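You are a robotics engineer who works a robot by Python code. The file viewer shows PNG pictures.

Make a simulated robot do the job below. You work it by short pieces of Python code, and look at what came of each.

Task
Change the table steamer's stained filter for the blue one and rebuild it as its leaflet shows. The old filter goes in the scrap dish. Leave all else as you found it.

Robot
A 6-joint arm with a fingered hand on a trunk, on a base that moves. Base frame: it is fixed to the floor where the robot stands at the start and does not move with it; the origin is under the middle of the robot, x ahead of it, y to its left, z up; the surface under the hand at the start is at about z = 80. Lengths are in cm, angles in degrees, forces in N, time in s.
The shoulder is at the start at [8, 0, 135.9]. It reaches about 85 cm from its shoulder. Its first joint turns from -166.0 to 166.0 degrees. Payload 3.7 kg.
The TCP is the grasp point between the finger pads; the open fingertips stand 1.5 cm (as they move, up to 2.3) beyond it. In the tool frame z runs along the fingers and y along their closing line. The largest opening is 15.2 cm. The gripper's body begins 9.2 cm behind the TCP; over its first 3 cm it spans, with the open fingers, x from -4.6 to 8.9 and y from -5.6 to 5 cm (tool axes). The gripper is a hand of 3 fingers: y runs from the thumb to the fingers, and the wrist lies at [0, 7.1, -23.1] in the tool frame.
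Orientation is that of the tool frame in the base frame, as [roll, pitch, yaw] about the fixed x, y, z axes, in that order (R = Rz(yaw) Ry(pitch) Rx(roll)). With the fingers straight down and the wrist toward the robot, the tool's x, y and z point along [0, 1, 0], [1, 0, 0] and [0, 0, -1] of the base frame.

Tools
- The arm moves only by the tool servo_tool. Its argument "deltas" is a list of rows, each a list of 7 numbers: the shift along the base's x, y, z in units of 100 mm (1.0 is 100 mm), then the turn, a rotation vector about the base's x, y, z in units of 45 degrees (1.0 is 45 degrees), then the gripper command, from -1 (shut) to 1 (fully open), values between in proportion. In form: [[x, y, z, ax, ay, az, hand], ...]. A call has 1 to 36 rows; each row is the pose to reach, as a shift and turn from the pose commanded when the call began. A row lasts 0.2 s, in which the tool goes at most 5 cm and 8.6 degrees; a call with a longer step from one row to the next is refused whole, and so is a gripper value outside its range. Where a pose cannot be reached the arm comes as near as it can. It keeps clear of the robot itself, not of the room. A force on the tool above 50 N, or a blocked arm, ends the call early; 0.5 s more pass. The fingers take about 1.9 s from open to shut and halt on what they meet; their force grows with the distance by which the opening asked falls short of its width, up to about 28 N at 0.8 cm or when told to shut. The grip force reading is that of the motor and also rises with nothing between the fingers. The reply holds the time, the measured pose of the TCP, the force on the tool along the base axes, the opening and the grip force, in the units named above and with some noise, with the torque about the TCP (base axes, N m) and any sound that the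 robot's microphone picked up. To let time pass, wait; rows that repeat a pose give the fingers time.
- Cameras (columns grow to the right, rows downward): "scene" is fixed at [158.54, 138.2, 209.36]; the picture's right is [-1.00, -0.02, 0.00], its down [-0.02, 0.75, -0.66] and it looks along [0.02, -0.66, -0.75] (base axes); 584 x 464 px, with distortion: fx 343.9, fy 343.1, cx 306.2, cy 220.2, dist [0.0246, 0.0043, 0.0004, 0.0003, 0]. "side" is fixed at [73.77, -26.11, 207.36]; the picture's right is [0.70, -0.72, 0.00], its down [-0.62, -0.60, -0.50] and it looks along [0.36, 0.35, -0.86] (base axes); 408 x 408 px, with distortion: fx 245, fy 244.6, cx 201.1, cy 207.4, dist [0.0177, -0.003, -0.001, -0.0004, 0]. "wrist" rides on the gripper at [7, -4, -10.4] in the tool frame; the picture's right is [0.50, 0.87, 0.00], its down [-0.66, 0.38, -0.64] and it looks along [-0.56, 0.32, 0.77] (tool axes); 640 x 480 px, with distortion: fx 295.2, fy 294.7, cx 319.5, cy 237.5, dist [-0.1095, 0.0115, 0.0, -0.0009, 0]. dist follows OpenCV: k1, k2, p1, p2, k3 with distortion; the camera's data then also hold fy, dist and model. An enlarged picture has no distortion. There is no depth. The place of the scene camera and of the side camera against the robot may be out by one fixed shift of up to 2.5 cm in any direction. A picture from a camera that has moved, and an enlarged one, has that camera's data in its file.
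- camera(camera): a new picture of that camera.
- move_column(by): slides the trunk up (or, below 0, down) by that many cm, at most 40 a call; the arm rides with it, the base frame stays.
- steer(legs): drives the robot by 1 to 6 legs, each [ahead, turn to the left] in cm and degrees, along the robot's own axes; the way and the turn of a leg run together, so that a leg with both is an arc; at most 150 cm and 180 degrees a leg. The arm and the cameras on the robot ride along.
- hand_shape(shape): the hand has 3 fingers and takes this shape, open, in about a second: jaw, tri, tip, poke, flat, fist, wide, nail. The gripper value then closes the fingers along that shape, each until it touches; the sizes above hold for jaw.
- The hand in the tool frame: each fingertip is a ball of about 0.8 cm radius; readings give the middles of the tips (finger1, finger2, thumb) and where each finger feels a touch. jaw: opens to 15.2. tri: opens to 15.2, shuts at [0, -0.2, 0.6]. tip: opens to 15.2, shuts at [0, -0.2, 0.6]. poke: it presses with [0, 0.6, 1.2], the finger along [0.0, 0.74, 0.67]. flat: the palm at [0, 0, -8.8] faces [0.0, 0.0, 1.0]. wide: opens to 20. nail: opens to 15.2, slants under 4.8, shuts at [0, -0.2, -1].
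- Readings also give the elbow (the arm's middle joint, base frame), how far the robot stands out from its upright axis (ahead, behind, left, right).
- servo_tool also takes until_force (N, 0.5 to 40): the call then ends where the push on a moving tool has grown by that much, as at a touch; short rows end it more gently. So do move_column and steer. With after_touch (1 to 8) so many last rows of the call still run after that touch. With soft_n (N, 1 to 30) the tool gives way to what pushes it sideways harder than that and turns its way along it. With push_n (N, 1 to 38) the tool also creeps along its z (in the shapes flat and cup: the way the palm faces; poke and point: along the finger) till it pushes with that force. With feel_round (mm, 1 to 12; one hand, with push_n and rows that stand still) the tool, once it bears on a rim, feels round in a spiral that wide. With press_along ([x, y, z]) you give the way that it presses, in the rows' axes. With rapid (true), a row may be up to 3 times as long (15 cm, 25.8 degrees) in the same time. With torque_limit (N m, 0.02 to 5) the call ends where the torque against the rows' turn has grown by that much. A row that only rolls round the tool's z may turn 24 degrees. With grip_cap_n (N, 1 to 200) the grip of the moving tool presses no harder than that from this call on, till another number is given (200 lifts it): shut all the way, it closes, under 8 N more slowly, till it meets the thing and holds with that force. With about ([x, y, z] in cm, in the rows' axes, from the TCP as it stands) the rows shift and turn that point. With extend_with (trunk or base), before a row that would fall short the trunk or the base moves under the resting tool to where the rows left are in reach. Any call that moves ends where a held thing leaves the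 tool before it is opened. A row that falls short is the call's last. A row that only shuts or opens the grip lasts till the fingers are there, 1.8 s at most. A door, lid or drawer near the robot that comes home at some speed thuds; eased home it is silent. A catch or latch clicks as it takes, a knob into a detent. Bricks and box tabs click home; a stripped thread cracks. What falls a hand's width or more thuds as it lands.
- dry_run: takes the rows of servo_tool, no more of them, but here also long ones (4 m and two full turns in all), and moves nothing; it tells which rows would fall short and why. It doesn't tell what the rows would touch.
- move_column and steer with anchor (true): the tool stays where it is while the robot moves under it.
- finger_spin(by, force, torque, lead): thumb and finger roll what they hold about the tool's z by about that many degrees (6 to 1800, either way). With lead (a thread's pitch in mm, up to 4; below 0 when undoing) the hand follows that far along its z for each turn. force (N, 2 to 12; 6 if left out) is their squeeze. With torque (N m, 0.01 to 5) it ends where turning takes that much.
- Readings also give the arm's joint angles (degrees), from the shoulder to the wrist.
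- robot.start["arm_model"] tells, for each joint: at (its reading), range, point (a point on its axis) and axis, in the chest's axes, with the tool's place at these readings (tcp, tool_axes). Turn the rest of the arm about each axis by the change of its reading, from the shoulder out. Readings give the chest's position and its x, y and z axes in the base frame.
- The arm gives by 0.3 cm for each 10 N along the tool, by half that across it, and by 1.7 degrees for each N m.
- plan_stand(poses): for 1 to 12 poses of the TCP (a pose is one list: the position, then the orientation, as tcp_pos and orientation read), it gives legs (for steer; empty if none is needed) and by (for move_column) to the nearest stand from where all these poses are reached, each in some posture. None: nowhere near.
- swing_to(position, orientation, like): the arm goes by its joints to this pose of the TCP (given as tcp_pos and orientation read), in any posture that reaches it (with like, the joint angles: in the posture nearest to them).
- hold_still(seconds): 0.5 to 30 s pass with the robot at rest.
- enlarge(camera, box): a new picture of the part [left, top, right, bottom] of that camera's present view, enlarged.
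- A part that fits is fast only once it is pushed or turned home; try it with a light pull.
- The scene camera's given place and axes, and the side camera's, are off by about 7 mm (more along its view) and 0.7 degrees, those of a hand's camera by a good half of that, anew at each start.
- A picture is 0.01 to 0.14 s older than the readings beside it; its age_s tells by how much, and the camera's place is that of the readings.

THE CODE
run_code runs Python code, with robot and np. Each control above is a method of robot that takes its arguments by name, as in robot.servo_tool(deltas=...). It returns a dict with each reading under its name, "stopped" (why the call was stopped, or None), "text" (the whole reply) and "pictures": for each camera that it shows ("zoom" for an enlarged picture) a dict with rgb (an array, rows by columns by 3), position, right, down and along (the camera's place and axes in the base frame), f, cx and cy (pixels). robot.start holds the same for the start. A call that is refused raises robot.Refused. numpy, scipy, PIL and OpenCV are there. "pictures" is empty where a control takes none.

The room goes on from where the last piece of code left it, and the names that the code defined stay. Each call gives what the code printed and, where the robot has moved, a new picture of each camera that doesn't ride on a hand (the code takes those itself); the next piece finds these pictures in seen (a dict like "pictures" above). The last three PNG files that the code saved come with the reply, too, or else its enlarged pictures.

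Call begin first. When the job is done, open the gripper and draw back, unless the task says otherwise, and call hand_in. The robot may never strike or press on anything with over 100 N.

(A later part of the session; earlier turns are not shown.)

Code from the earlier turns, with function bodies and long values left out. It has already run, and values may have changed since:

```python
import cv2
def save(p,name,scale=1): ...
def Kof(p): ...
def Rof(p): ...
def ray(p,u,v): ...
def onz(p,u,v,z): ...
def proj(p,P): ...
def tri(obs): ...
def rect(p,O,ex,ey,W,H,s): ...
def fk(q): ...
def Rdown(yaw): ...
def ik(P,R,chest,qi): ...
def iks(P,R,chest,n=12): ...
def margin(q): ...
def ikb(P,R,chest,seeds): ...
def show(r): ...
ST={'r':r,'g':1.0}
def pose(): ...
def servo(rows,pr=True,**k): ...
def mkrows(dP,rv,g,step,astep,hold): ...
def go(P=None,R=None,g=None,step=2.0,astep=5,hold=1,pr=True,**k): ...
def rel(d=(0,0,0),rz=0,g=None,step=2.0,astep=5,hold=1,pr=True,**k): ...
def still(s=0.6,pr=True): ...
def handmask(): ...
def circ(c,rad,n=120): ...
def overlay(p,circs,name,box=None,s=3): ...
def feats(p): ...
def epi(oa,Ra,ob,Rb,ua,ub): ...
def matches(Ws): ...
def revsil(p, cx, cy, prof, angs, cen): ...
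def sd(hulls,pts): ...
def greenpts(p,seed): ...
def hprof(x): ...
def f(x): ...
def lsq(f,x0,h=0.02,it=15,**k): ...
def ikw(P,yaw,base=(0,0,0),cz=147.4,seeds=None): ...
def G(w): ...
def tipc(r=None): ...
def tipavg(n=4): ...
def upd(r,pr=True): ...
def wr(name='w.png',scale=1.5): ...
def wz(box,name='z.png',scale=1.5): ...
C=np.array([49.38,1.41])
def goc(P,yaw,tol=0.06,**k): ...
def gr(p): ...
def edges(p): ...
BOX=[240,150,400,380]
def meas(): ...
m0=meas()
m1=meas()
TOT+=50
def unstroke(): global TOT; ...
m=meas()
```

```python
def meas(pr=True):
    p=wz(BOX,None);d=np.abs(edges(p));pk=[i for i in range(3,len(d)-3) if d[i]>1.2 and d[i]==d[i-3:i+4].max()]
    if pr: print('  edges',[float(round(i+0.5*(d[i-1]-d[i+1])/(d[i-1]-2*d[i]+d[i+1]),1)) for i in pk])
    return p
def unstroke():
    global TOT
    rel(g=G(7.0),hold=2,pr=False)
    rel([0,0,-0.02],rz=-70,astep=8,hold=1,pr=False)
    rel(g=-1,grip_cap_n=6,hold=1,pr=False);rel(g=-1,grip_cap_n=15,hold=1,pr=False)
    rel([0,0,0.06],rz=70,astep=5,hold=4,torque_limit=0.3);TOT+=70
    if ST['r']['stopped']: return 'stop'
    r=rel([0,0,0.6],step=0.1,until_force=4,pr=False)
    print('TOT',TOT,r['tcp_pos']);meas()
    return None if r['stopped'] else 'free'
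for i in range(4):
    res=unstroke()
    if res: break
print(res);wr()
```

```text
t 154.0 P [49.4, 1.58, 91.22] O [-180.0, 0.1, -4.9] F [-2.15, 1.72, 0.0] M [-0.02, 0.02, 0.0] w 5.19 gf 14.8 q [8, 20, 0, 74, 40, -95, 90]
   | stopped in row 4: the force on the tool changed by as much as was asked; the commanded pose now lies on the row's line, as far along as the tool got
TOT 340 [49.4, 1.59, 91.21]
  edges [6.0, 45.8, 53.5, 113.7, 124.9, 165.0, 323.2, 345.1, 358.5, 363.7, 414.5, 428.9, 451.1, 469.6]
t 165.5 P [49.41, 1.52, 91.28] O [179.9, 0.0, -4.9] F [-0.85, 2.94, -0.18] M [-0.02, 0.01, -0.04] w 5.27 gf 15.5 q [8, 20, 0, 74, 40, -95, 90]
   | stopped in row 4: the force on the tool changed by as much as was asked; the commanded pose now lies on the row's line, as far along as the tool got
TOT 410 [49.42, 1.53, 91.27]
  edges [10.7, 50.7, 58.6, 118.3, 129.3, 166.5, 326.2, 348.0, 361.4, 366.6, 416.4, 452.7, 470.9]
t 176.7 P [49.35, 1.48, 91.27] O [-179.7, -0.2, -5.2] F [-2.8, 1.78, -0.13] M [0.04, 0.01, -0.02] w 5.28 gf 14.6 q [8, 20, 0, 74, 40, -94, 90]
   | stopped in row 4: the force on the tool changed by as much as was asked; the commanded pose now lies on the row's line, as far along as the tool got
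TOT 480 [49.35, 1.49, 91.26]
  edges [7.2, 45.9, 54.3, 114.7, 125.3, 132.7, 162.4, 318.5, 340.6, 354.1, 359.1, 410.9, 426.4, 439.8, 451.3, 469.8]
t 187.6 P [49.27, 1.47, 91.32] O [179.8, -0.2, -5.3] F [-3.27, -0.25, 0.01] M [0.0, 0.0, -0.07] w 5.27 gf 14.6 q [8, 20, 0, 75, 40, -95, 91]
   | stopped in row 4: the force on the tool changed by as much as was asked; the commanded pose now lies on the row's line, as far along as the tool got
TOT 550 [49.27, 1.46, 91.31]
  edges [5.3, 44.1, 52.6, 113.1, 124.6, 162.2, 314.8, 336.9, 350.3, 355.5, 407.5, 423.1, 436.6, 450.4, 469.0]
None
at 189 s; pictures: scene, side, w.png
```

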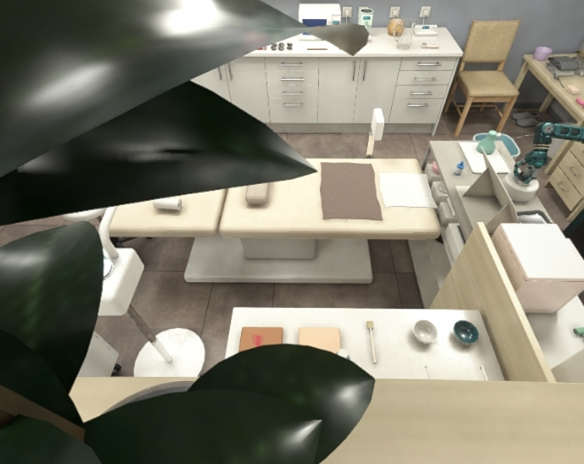

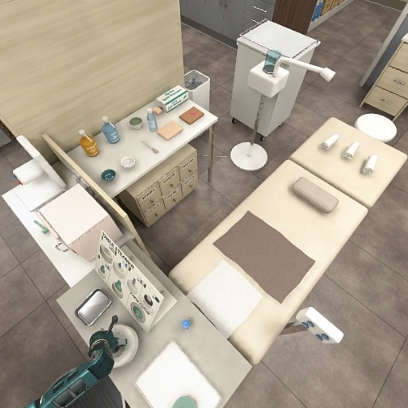

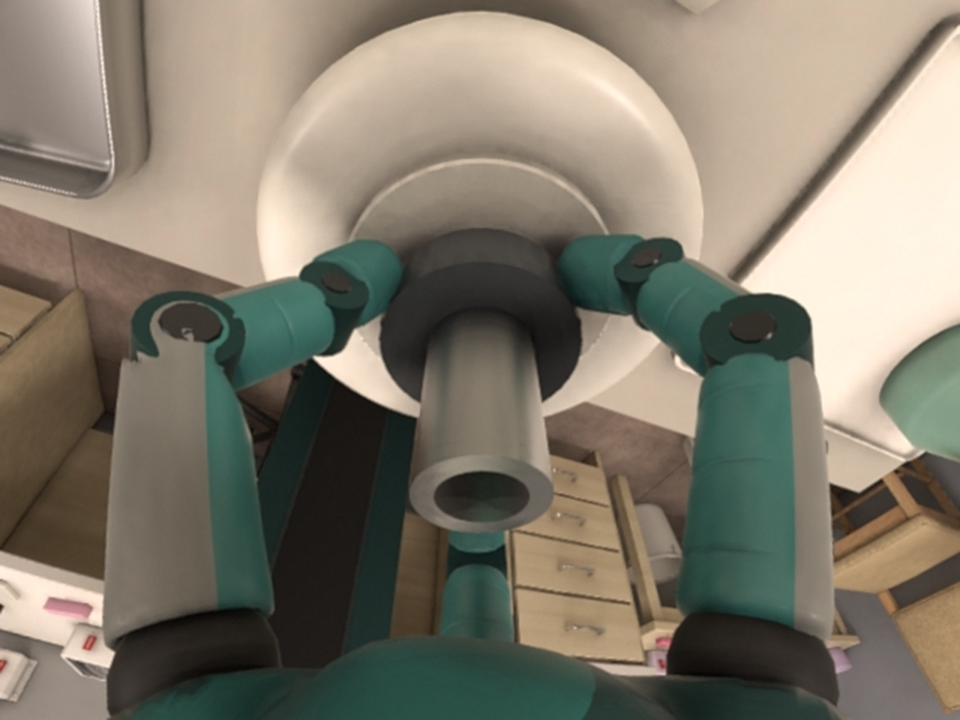

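```python
rel([-0.04,0.02,0],pr=False)
for i in range(4):
    res=unstroke()
    if res: break
print(res);wr()
```

```text
t 199.0 P [49.32, 1.49, 91.48] O [-179.9, -0.1, -5.2] F [-3.07, -0.59, -0.01] M [0.02, 0.01, -0.06] w 5.24 gf 15.0 q [8, 19, 0, 75, 40, -95, 90]
   | stopped in row 4: the force on the tool changed by as much as was asked; the commanded pose now lies on the row's line, as far along as the tool got
TOT 620 [49.31, 1.49, 91.48]
  edges [3.3, 41.8, 49.9, 110.9, 116.2, 122.3, 162.6, 308.2, 330.9, 344.3, 402.9, 418.8, 431.8, 437.4, 449.8, 468.5]
t 210.2 P [49.31, 1.55, 91.45] O [-179.7, -0.2, -5.0] F [-3.17, -0.83, -0.07] M [-0.04, -0.02, -0.02] w 5.26 gf 15.4 q [8, 19, 0, 75, 40, -95, 90]
   | stopped in row 4: the force on the tool changed by as much as was asked; the commanded pose now lies on the row's line, as far along as the tool got
TOT 690 [49.3, 1.55, 91.44]
  edges [2.8, 41.7, 49.6, 110.5, 121.7, 157.8, 164.0, 305.1, 327.9, 341.3, 399.9, 415.9, 429.1, 435.0, 450.0, 468.7]
t 221.3 P [49.35, 1.38, 91.3] O [179.9, 0.0, -5.0] F [-1.63, -2.48, -0.07] M [-0.02, 0.03, -0.02] w 5.19 gf 14.9 q [8, 20, 0, 75, 40, -95, 91]
   | stopped in row 3: the force on the tool changed by as much as was asked; the commanded pose now lies on the row's line, as far along as the tool got
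TOT 760 [49.43, 1.4, 91.45]
  edges [5.1, 44.5, 52.3, 112.6, 123.2, 163.3, 327.3, 340.8, 346.0, 398.6, 414.3, 427.7, 433.0, 450.9, 469.5]
t 232.2 P [49.39, 1.44, 91.68] O [-179.8, -0.3, -5.2] F [-2.47, -0.62, 0.19] M [0.02, 0.0, -0.05] w 5.35 gf 15.2 q [8, 20, 0, 75, 40, -95, 91]
   | stopped in row 4: the force on the tool changed by as much as was asked; the commanded pose now lies on the row's line, as far along as the tool got
TOT 830 [49.38, 1.44, 91.69]
  edges [3.2, 41.3, 49.5, 110.2, 120.1, 162.8, 320.0, 333.6, 338.7, 392.0, 408.1, 421.1, 452.2, 470.3]
None
at 233 s; pictures: scene, side, w.png
```

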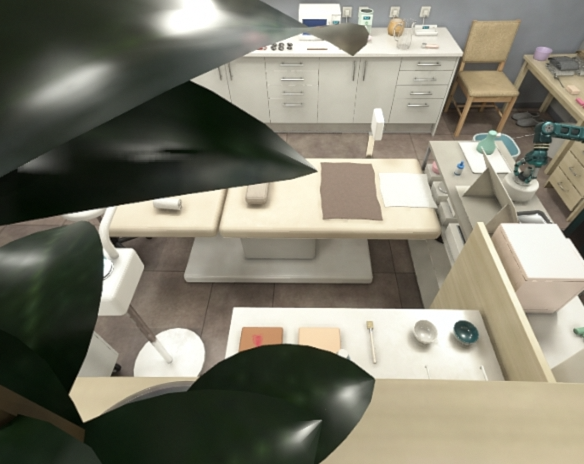

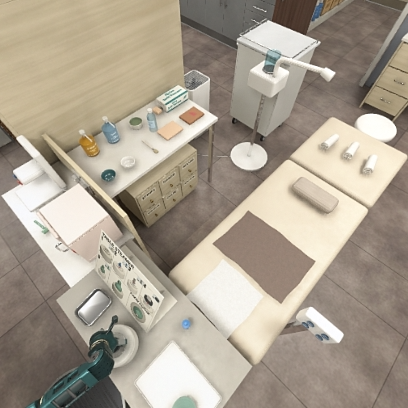

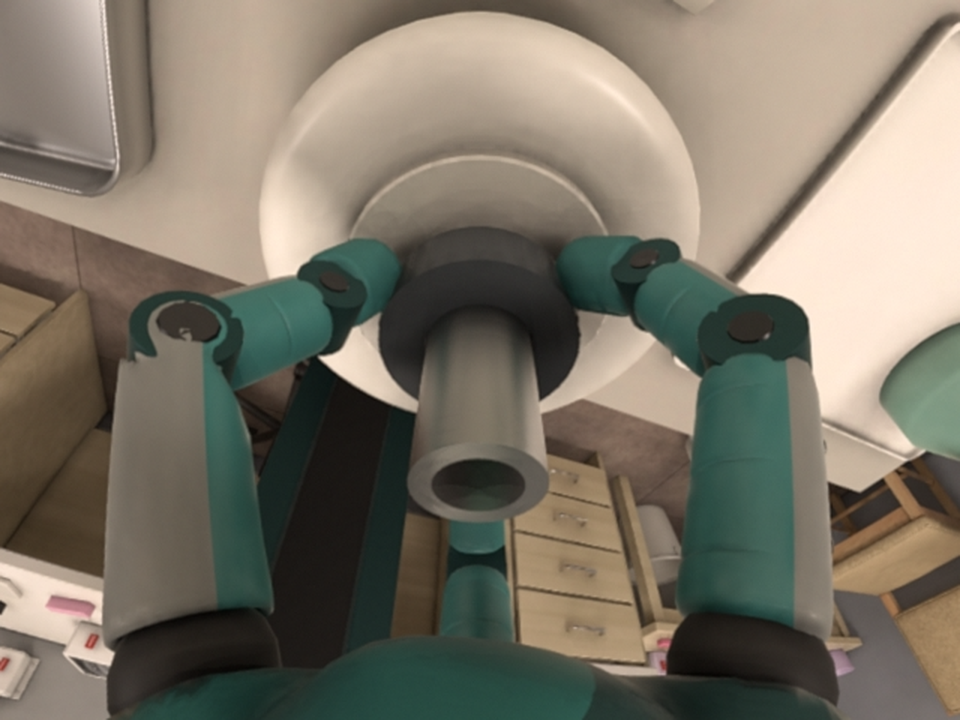

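```python
for i in range(4):
    res=unstroke()
    if res: break
print(res);wr()
```

```text
t 242.9 P [49.38, 1.45, 91.6] O [179.8, 0.0, -5.0] F [-0.07, -0.24, 0.17] M [-0.01, -0.05, -0.03] w 5.32 gf 15.0 q [8, 20, 0, 75, 40, -95, 91]
   | stopped in row 3: the force on the tool changed by as much as was asked; the commanded pose now lies on the row's line, as far along as the tool got
TOT 900 [49.39, 1.44, 91.61]
  edges [6.2, 44.6, 53.0, 113.0, 121.3, 157.3, 165.0, 321.2, 334.7, 339.8, 391.9, 407.6, 420.5, 453.4, 471.3]
t 254.0 P [49.38, 1.51, 91.62] O [180.0, -0.1, -5.0] F [-1.09, 0.14, 0.03] M [0.02, -0.03, -0.04] w 5.32 gf 15.4 q [8, 20, 0, 75, 40, -95, 91]
   | stopped in row 4: the force on the tool changed by as much as was asked; the commanded pose now lies on the row's line, as far along as the tool got
TOT 970 [49.38, 1.51, 91.61]
  edges [8.1, 47.0, 55.2, 115.0, 124.2, 165.7, 321.2, 334.5, 339.6, 391.9, 407.7, 420.8, 453.2, 471.3]
t 265.3 P [49.28, 1.51, 91.74] O [179.8, -0.4, -5.2] F [-0.58, 0.01, -0.16] M [0.03, -0.04, -0.05] w 5.27 gf 14.9 q [8, 19, 0, 76, 40, -95, 91]
   | stopped in row 4: the force on the tool changed by as much as was asked; the commanded pose now lies on the row's line, as far along as the tool got
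TOT 1040 [49.29, 1.51, 91.76]
  edges [5.6, 44.1, 51.9, 112.0, 120.8, 163.9, 313.4, 326.9, 331.9, 384.9, 401.0, 414.0, 420.1, 452.8, 470.8]
t 276.4 P [49.29, 1.56, 91.9] O [179.8, -0.3, -5.3] F [-0.36, 0.54, 0.02] M [0.04, 0.0, 0.0] w 5.25 gf 14.3 q [8, 19, 0, 76, 40, -95, 91]
TOT 1110 [49.44, 1.43, 92.49]
  edges [7.6, 46.4, 54.3, 122.3, 128.5, 169.2, 260.3, 282.2, 295.7, 300.8, 353.7, 369.9, 382.7, 393.1, 451.9, 470.3]
free
at 278 s; pictures: scene, side, w.png
```

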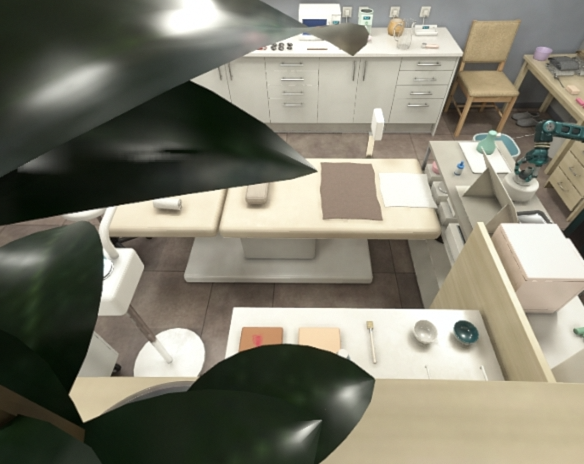

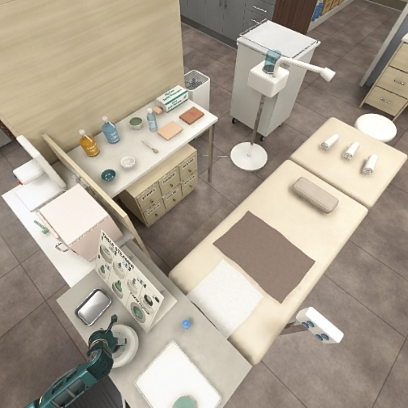

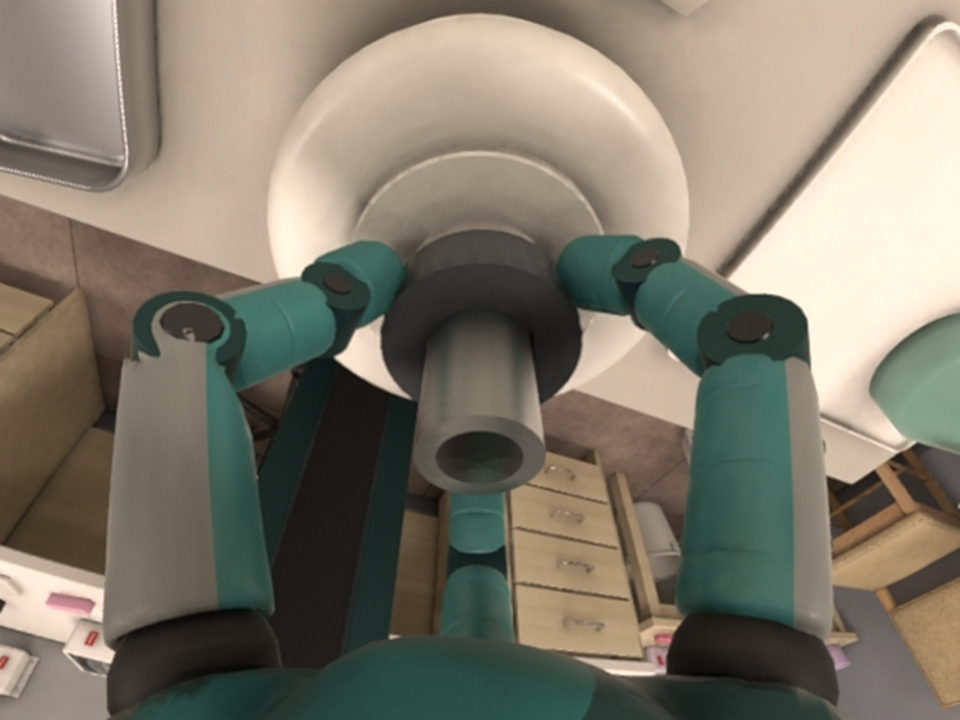

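```python
RINGFREE=pose()
rel([0,0,2.0],step=0.3,until_force=3);wr('w1.png',1)
rel([0,0,2.0],rz=-25,step=0.3,astep=4,until_force=3);wr('w2.png',1)
rel([0,0,5.0],rz=-30,step=0.5,astep=4,until_force=3);still();wr('w3.png')
```

```text
t 280.4 P [49.51, 1.57, 94.4] O [179.8, -0.3, -5.3] F [-0.9, -0.2, -0.1] M [0.0, 0.0, 0.04] w 5.27 gf 15.2 q [8, 20, 0, 81, 40, -100, 95]
t 282.5 P [49.45, 1.45, 96.42] O [179.7, 0.0, -29.8] F [0.2, 0.2, -1.4] M [0.0, 0.03, -0.02] w 5.27 gf 14.3 q [7, 15, 0, 93, 36, -90, 119]
t 285.2 P [49.45, 1.37, 101.46] O [-179.9, -0.1, -59.8] F [0.0, -0.5, -0.7] M [-0.03, -0.03, -0.01] w 5.21 gf 15.1 q [3, 13, 0, 107, 21, -85, 151]
t 285.8 P [49.46, 1.36, 101.45] O [-179.9, -0.1, -59.8] F [-0.03, 0.31, 0.17] M [-0.02, 0.01, 0.0] w 5.21 gf 14.6 q [3, 13, 0, 107, 21, -85, 151]
at 286 s; pictures: scene, side, w1.png, w2.png, w3.png
```

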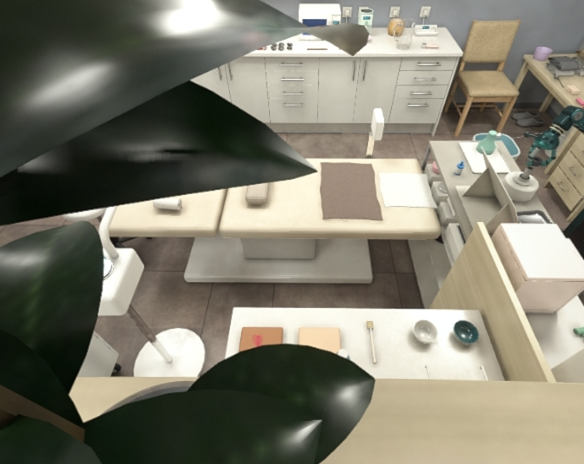

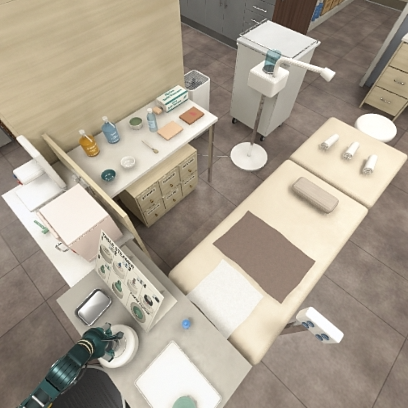

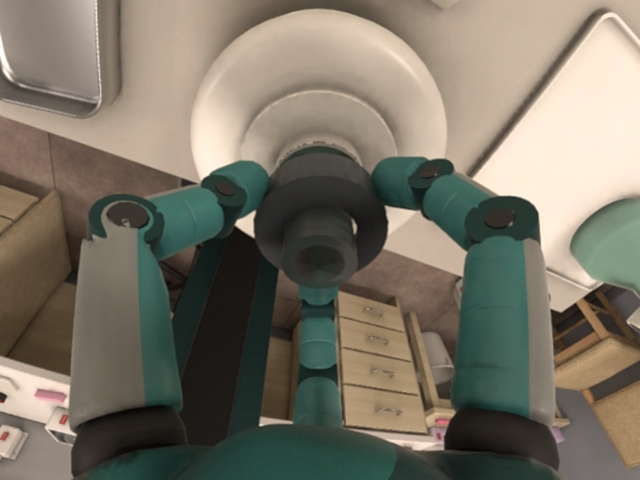

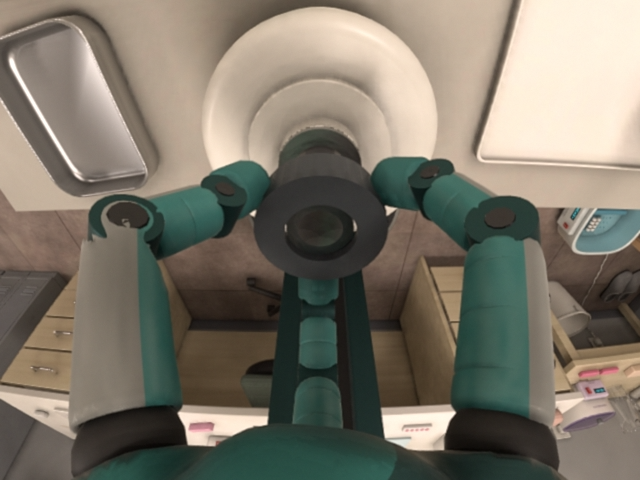

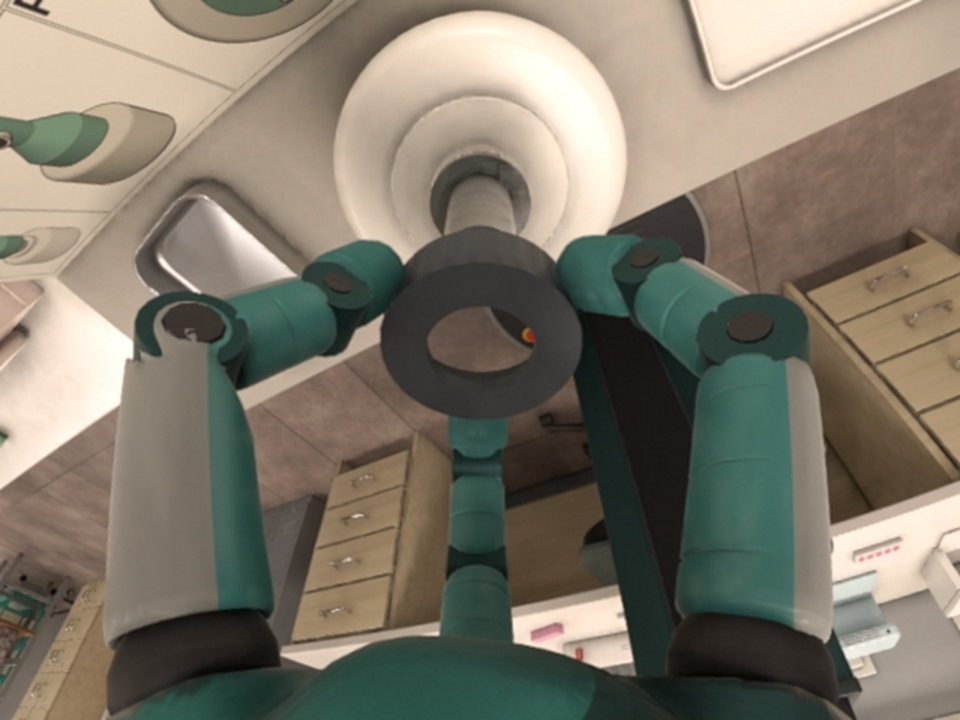

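```python
zRingHeld=wz(BOX,None)
go([52,-12,102],-58)
go([53.5,-21,97],-55)
print(ikw([53.5,-21,82],-55,cz=135))
upd(robot.move_column(by=-11.5))
wr()
go([53.5,-21,80.8],-55,step=0.25,until_force=2.5);still()
```

```text
t 287.9 P [51.98, -11.98, 101.89] O [179.8, -0.2, -58.3] F [-0.6, 0.1, 0.1] M [-0.02, 0.02, 0.02] w 5.21 gf 14.8 q [22, 22, 0, 94, 31, -90, 133]
t 289.8 P [53.43, -20.88, 97.11] O [-179.8, 0.1, -55.1] F [0.3, -0.2, 0.5] M [-0.02, 0.01, 0.02] w 5.21 gf 14.9 q [32, 31, 0, 68, 37, -83, 114]
[ 32.23  31.19   0.    60.85  37.43 -77.21 109.11]
t 291.8 P [53.51, -20.84, 85.72] O [-179.8, 0.0, -55.1] F [0.9, 1.1, 0.4] M [-0.03, 0.02, -0.02] w 5.22 gf 14.9 q [32, 31, 0, 68, 37, -82, 113]
t 295.6 P [53.38, -21.08, 81.91] O [-179.9, 0.0, -55.1] F [0.4, 0.1, 0.8] M [-0.03, -0.02, -0.03] w 5.2 gf 14.7 q [32, 32, 0, 59, 38, -76, 108]
   | stopped in row 17: the force on the tool changed by as much as was asked; the commanded pose now lies on the row's line, as far along as the tool got
t 296.2 P [53.38, -21.08, 81.92] O [-179.9, 0.0, -55.1] F [-0.59, 0.21, 0.19] M [-0.01, -0.03, 0.02] w 5.2 gf 14.9 q [32, 32, 0, 59, 38, -76, 108]
at 296 s; pictures: scene, side, w.png
```

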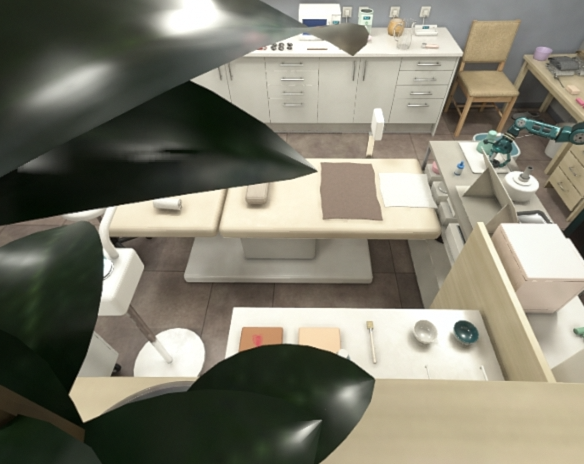

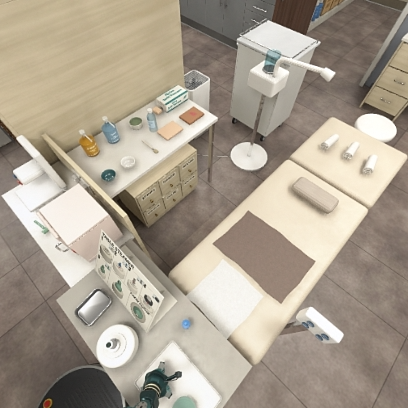

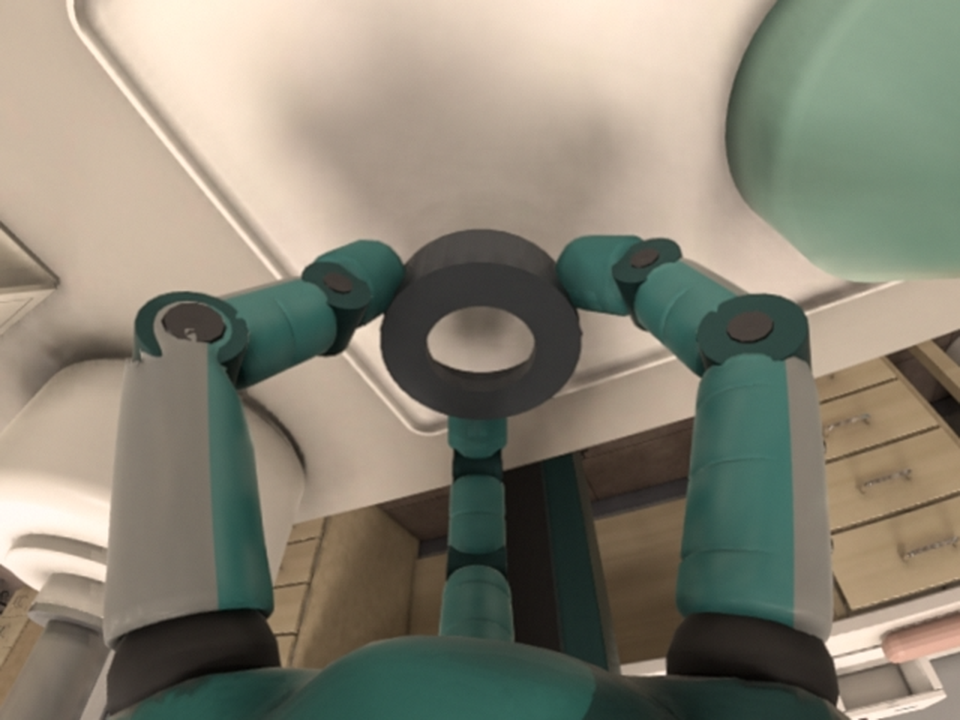

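```python
RINGP=pose()
rel(g=G(7.2),hold=3);wr('w1.png',1)
rel([0,0,4],step=1,pr=False)
upd(robot.move_column(by=11.5));rel([0,0,5],pr=False)
go([*C,101],-60,g=G(6));p=wz([250,60,390,200],'z1.png')
cs=[((*C,96.6),1.5),((*C,96.6),1.0),((*C,90.8),2.3),((*C,88.9),4.55)]
overlay(p,cs,'z1.png',s=2);None
```

```text
t 298.3 P [53.37, -21.09, 81.94] O [-179.9, 0.0, -55.1] F [-0.04, 0.26, 1.05] M [-0.02, 0.0, 0.03] w 7.39 gf 0.1 q [32, 32, 0, 59, 38, -76, 108]
t 301.8 P [53.53, -21.1, 97.52] O [-179.9, 0.1, -55.0] F [0.8, -0.2, -0.1] M [-0.02, 0.01, -0.02] w 7.22 gf 0.0 q [32, 31, 0, 68, 37, -83, 114]
t 305.6 P [49.31, 1.39, 101.0] O [179.6, -0.1, -59.4] F [0.0, -1.1, -0.6] M [-0.03, -0.01, -0.01] w 5.95 gf 0.0 q [4, 12, 0, 106, 21, -84, 150]
at 306 s; pictures: scene, side, w1.png, z1.png
```

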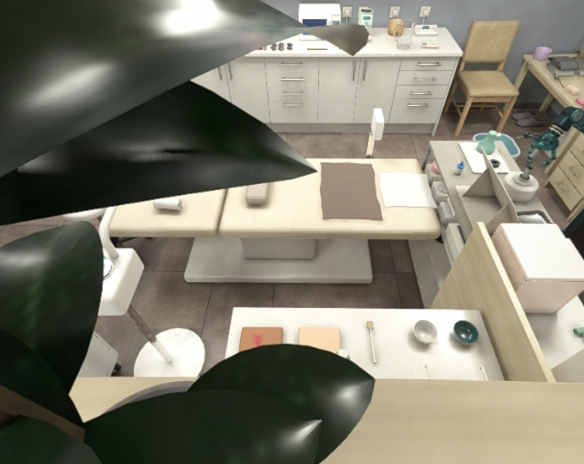

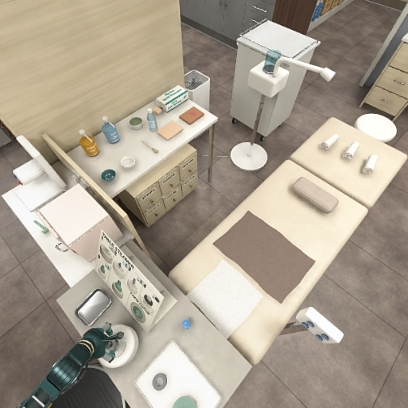

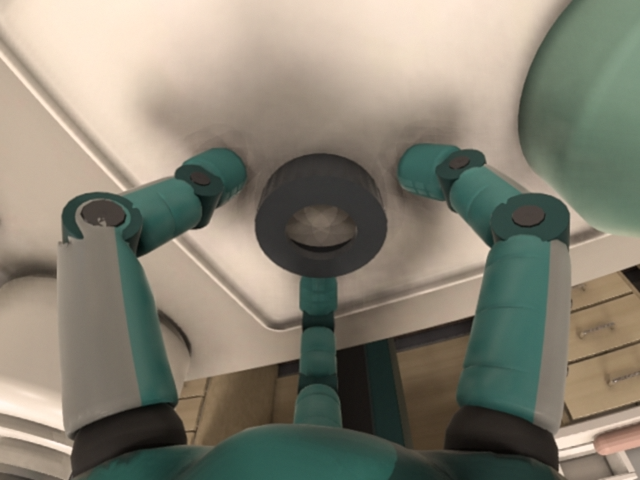

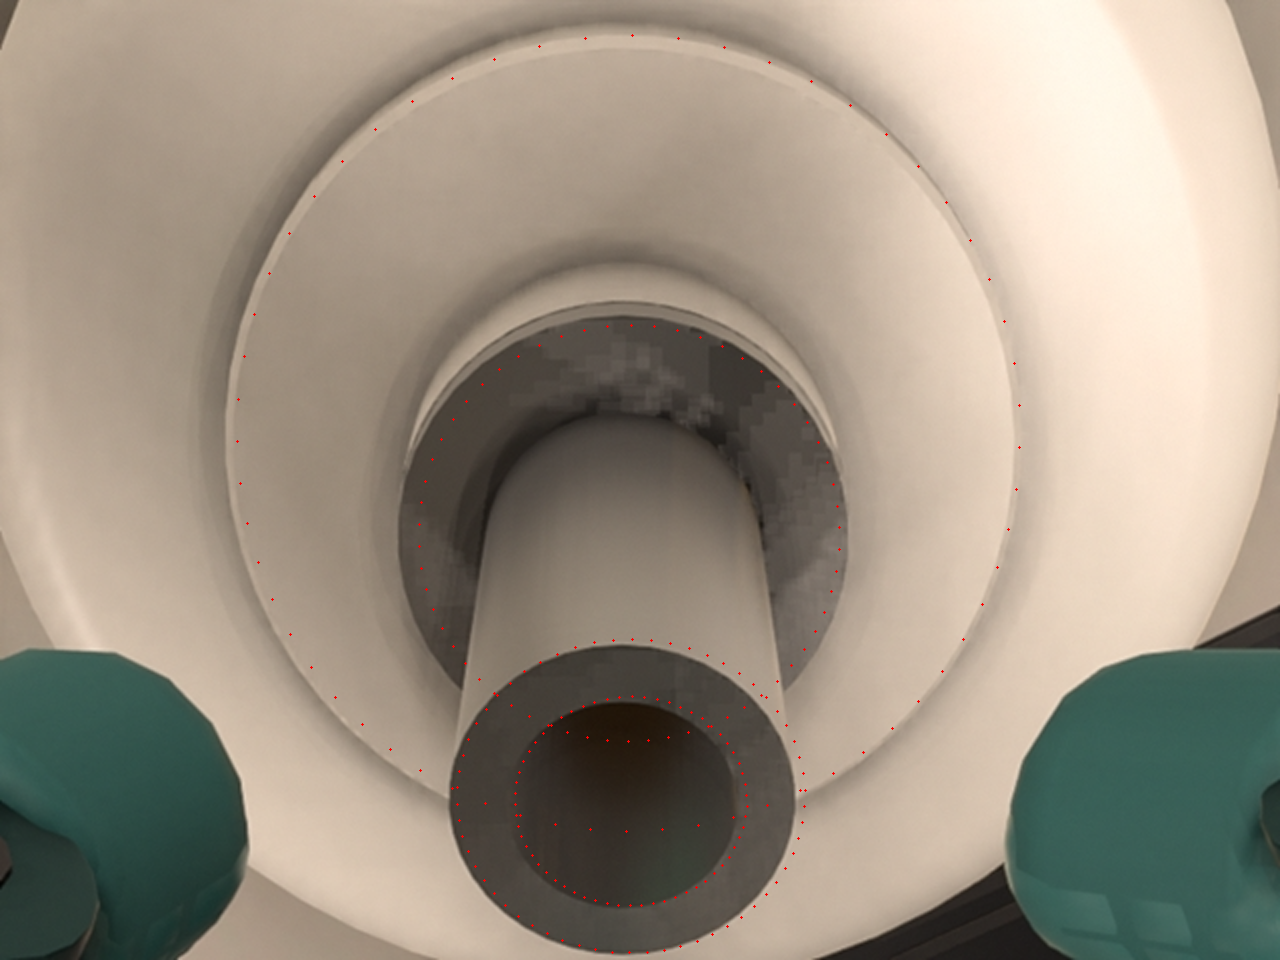

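```python
C=np.array([49.40,1.45])
go([*C,94.8],-60,step=.6,until_force=3)
rel(g=-1,grip_cap_n=5,hold=2);o=tipavg(3)
rel(g=-1,grip_cap_n=12,hold=2);TUBE0=pose();zTube0=wz(BOX,None)
rel([0,0,1.0],step=0.15,until_force=5);still();wr()
```

```text
t 308.4 P [49.42, 1.42, 94.73] O [179.8, 0.5, -60.5] F [-0.4, 0.1, 0.0] M [0.0, 0.0, 0.0] w 5.95 gf 0.0 q [4, 10, 0, 96, 22, -72, 147]
t 310.8 P [49.44, 1.41, 94.78] O [179.9, 0.4, -60.5] F [0.1, 0.09, 0.03] M [-0.01, -0.01, 0.03] w 2.65 gf 3.3 q [4, 10, 0, 96, 22, -72, 147]
tipc tool [0.09 0.13] rad 2.14 world [49.37  1.28 94.78] F [ 0.03  0.2  -0.21]
t 313.4 P [49.44, 1.42, 94.75] O [179.9, 0.4, -60.5] F [0.2, 0.24, -0.03] M [0.0, 0.0, -0.03] w 2.64 gf 7.9 q [4, 10, 0, 96, 22, -72, 146]
t 315.6 P [49.62, 1.48, 95.76] O [179.9, 0.4, -60.5] F [0.2, -0.3, -0.6] M [0.03, 0.05, -0.06] w 2.59 gf 12.2 q [3, 10, 0, 97, 22, -74, 148]
t 316.1 P [49.62, 1.48, 95.75] O [179.9, 0.4, -60.5] F [-0.13, -0.16, -0.82] M [0.02, -0.01, 0.02] w 2.61 gf 11.7 q [3, 10, 0, 97, 22, -74, 148]
at 316 s; pictures: scene, side, w.png
```

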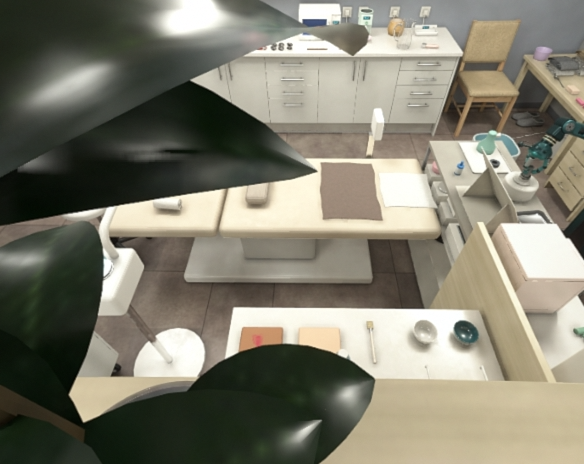

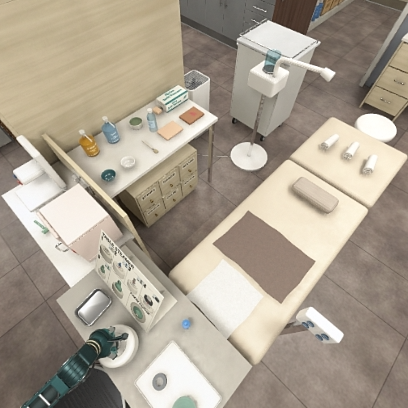

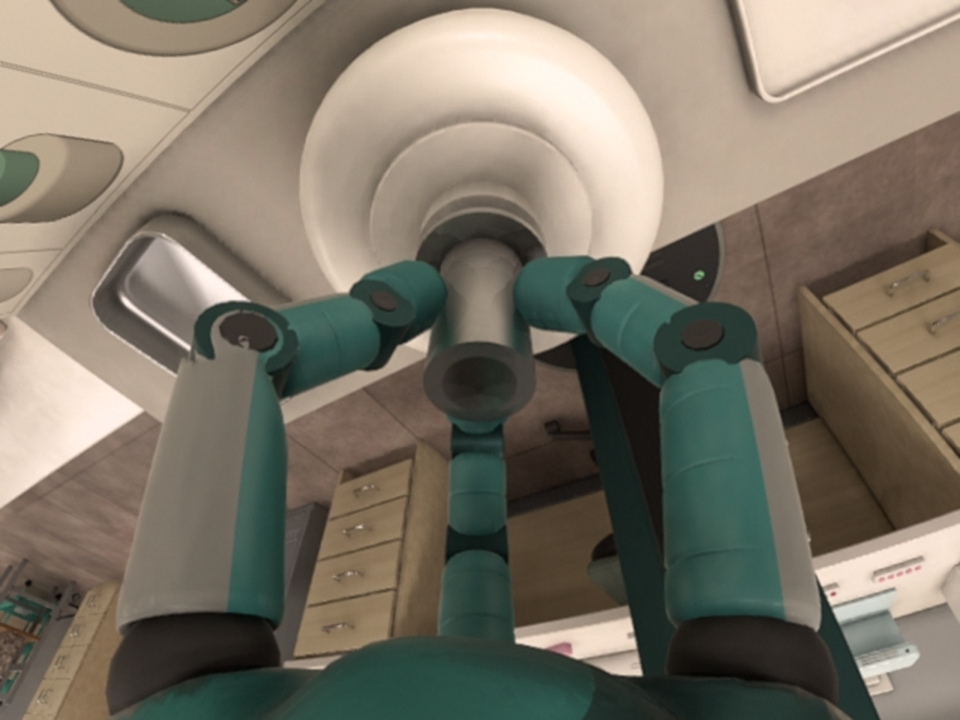

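```python
rel([0,0,6],step=0.6,until_force=3);still();wr()
z=robot.enlarge(camera='scene',box=[490,140,560,205]);save(z['pictures']['zoom'],'z1.png',1.5)
```

```text
t 319.2 P [49.42, 1.46, 101.89] O [179.9, 0.4, -60.5] F [0.2, 0.1, -1.0] M [-0.01, 0.03, 0.0] w 2.52 gf 12.2 q [4, 13, 0, 107, 21, -86, 152]
t 319.9 P [49.43, 1.46, 101.88] O [179.9, 0.4, -60.5] F [-0.43, 0.14, -1.26] M [0.05, -0.03, 0.01] w 2.59 gf 12.4 q [4, 13, 0, 107, 21, -86, 152]
at 320 s; pictures: scene, side, w.png, z1.png
```

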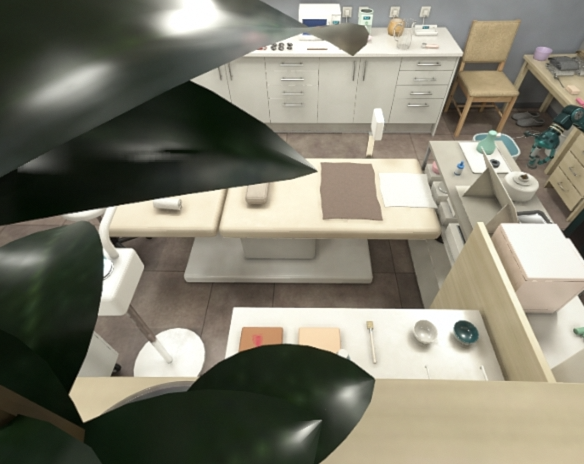

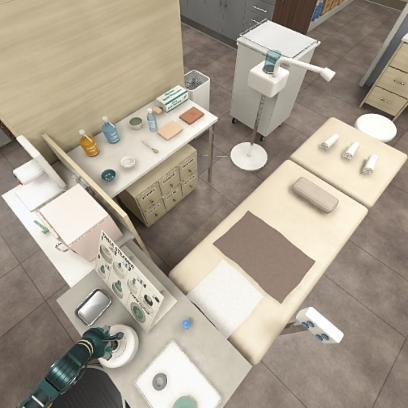

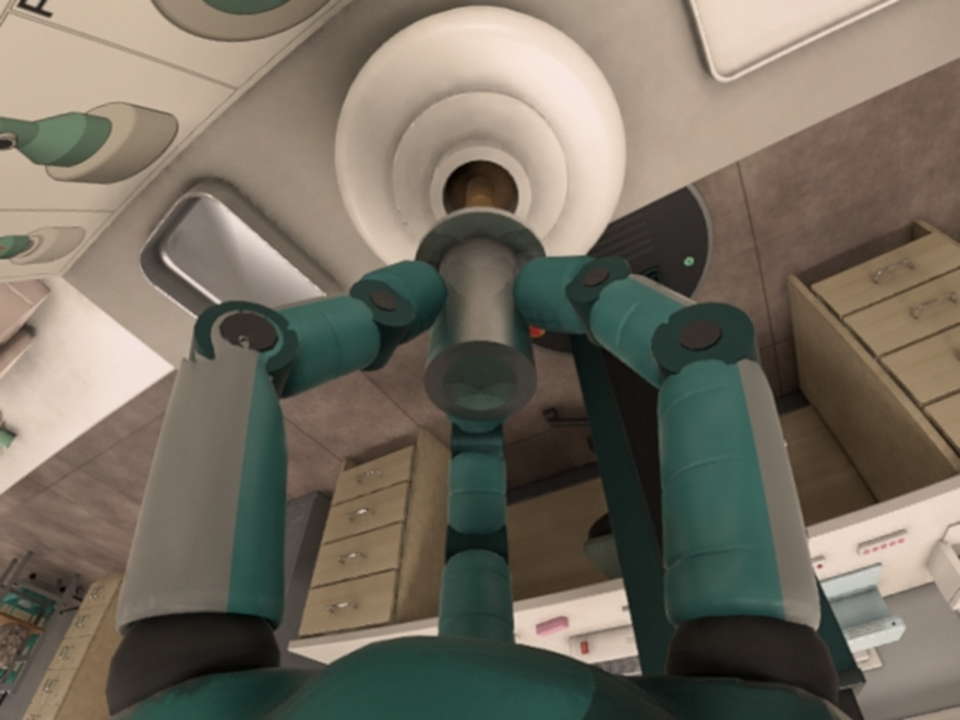

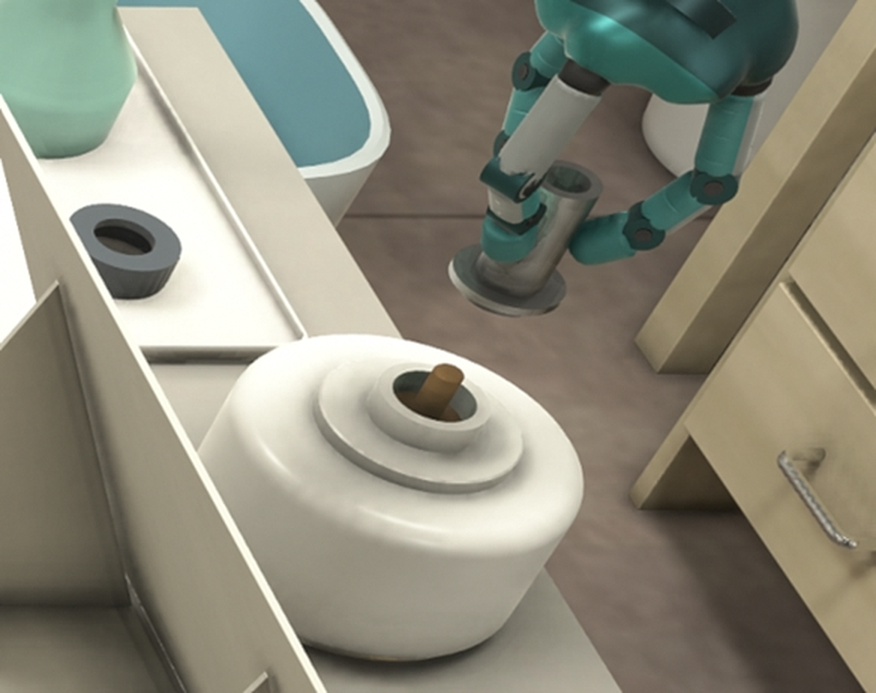

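```python
print(ikw([62,-24,84],-70,cz=128),ikw([62,-24,102],-70,cz=147))
go([55,-12,102],-65)
go([62,-24,103],-70)
upd(robot.move_column(by=-15));wr()
go([62,-24,83],-70,step=0.25,until_force=2.5);still();TUBEP=pose()
```

```text
[ 29.13  48.37   0.    47.32  31.17 -69.96 126.77] [ 29.13  48.54   0.    44.8   31.64 -67.96 125.46]
t 322.1 P [54.92, -11.92, 101.86] O [-179.8, -0.2, -64.8] F [0.2, 0.3, -1.3] M [-0.02, 0.0, -0.01] w 2.58 gf 11.6 q [20, 25, 0, 88, 28, -83, 138]
t 324.4 P [62.09, -23.97, 103.19] O [180.0, 0.1, -70.0] F [1.1, -0.2, -0.8] M [0.0, 0.02, 0.01] w 2.58 gf 12.6 q [29, 49, 0, 46, 31, -69, 126]
t 326.8 P [62.17, -24.08, 88.2] O [180.0, 0.1, -70.0] F [0.7, 0.5, -1.0] M [0.0, -0.01, -0.03] w 2.58 gf 12.6 q [29, 49, 0, 46, 31, -69, 126]
t 330.2 P [61.96, -24.1, 85.12] O [179.9, 0.1, -69.9] F [-0.7, 0.4, -1.1] M [0.0, -0.01, 0.02] w 2.59 gf 11.8 q [29, 50, 0, 37, 33, -63, 122]
   | stopped in row 15: the force on the tool changed by as much as was asked; the commanded pose now lies on the row's line, as far along as the tool got
t 330.9 P [61.96, -24.1, 85.14] O [180.0, 0.1, -69.9] F [-0.24, -0.21, -1.18] M [0.0, -0.01, 0.02] w 2.59 gf 11.8 q [29, 50, 0, 37, 33, -63, 122]
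at 331 s; pictures: scene, side, w.png
```

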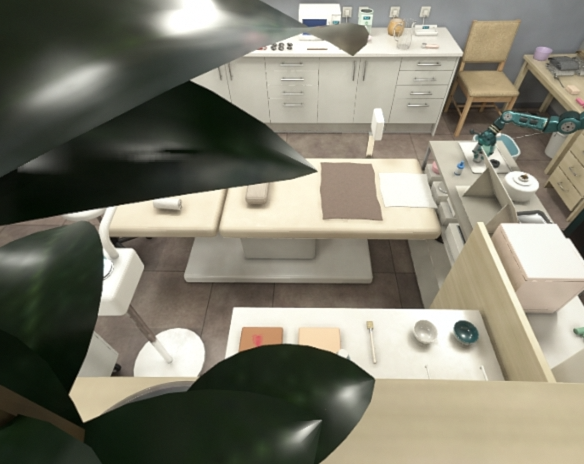

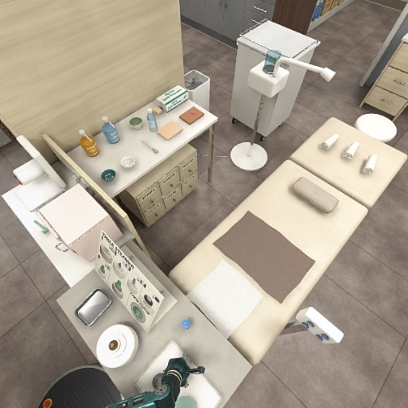

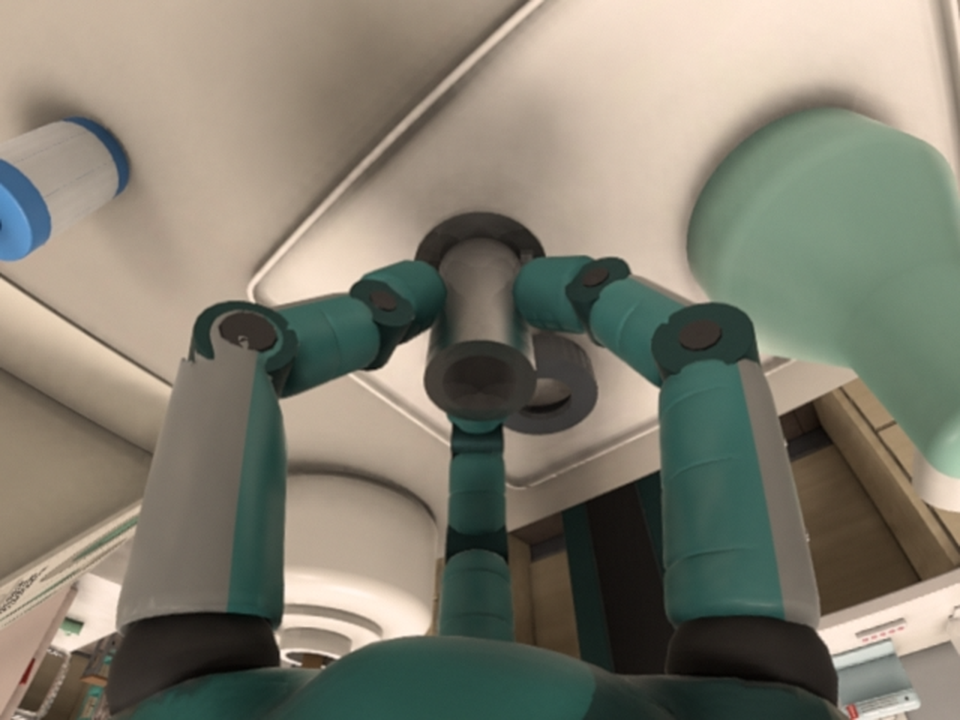

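```python
rel([0,0,-1.2],step=0.1,until_force=4);still(1)
```

```text
t 332.2 P [62.01, -24.13, 85.1] O [180.0, 0.1, -70.0] F [0.7, 0.1, 1.0] M [0.01, -0.01, 0.02] w 2.59 gf 11.8 q [29, 50, 0, 37, 33, -62, 122]
   | stopped in row 4: the force on the tool changed by as much as was asked; the commanded pose now lies on the row's line, as far along as the tool got
t 333.2 P [62.01, -24.13, 85.09] O [180.0, 0.1, -70.0] F [0.22, 0.1, 0.85] M [0.0, -0.01, 0.01] w 2.6 gf 11.9 q [29, 50, 0, 37, 33, -62, 122]
at 333 s; pictures: scene, side
```

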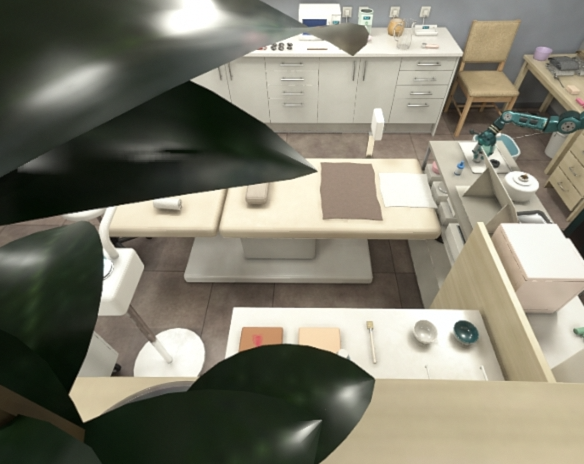

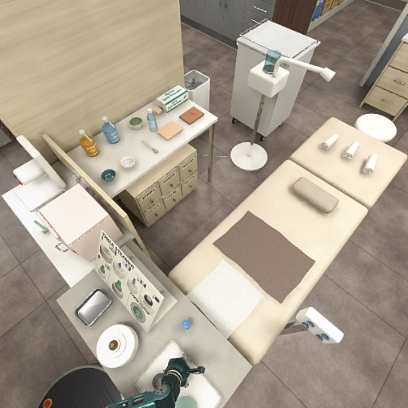

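```python
TUBEP=pose()
rel(g=G(3.2),hold=2,pr=False);rel(g=G(6),hold=3);wr('w1.png',1)
rel([0,0,5],step=1,pr=False);wr('w2.png',1)
upd(robot.move_column(by=15))
go([55,-10,103],-62)
go([*C,97],-60,g=G(5));p=wz([260,110,380,230],'z1.png')
cs=[((*C,90.5),1.75),((*C,90.5),2.4),((*C,92.2),.6),((*C,88.9),4.55)]
overlay(p,cs,'z1.png',s=2);None
```

```text
t 335.7 P [61.97, -24.04, 85.02] O [180.0, 0.1, -69.9] F [-0.04, 0.16, 0.07] M [0.0, 0.0, 0.01] w 6.03 gf 0.0 q [29, 50, 0, 37, 33, -62, 121]
t 339.7 P [61.91, -23.94, 104.97] O [180.0, 0.1, -70.0] F [0.1, -0.1, -1.5] M [0.01, 0.03, 0.01] w 6.03 gf 0.1 q [29, 48, 0, 51, 31, -73, 129]
t 342.0 P [55.05, -10.04, 102.99] O [-180.0, -0.1, -62.1] F [-0.3, 0.6, -0.6] M [0.02, 0.05, 0.0] w 6.03 gf 0.0 q [18, 26, 0, 90, 28, -86, 139]
t 344.2 P [49.43, 1.31, 97.05] O [179.8, -0.2, -60.1] F [0.2, -0.4, -1.0] M [0.0, 0.0, 0.0] w 4.94 gf 0.1 q [3, 10, 0, 100, 21, -76, 148]
at 344 s; pictures: scene, side, w1.png, w2.png, z1.png
```

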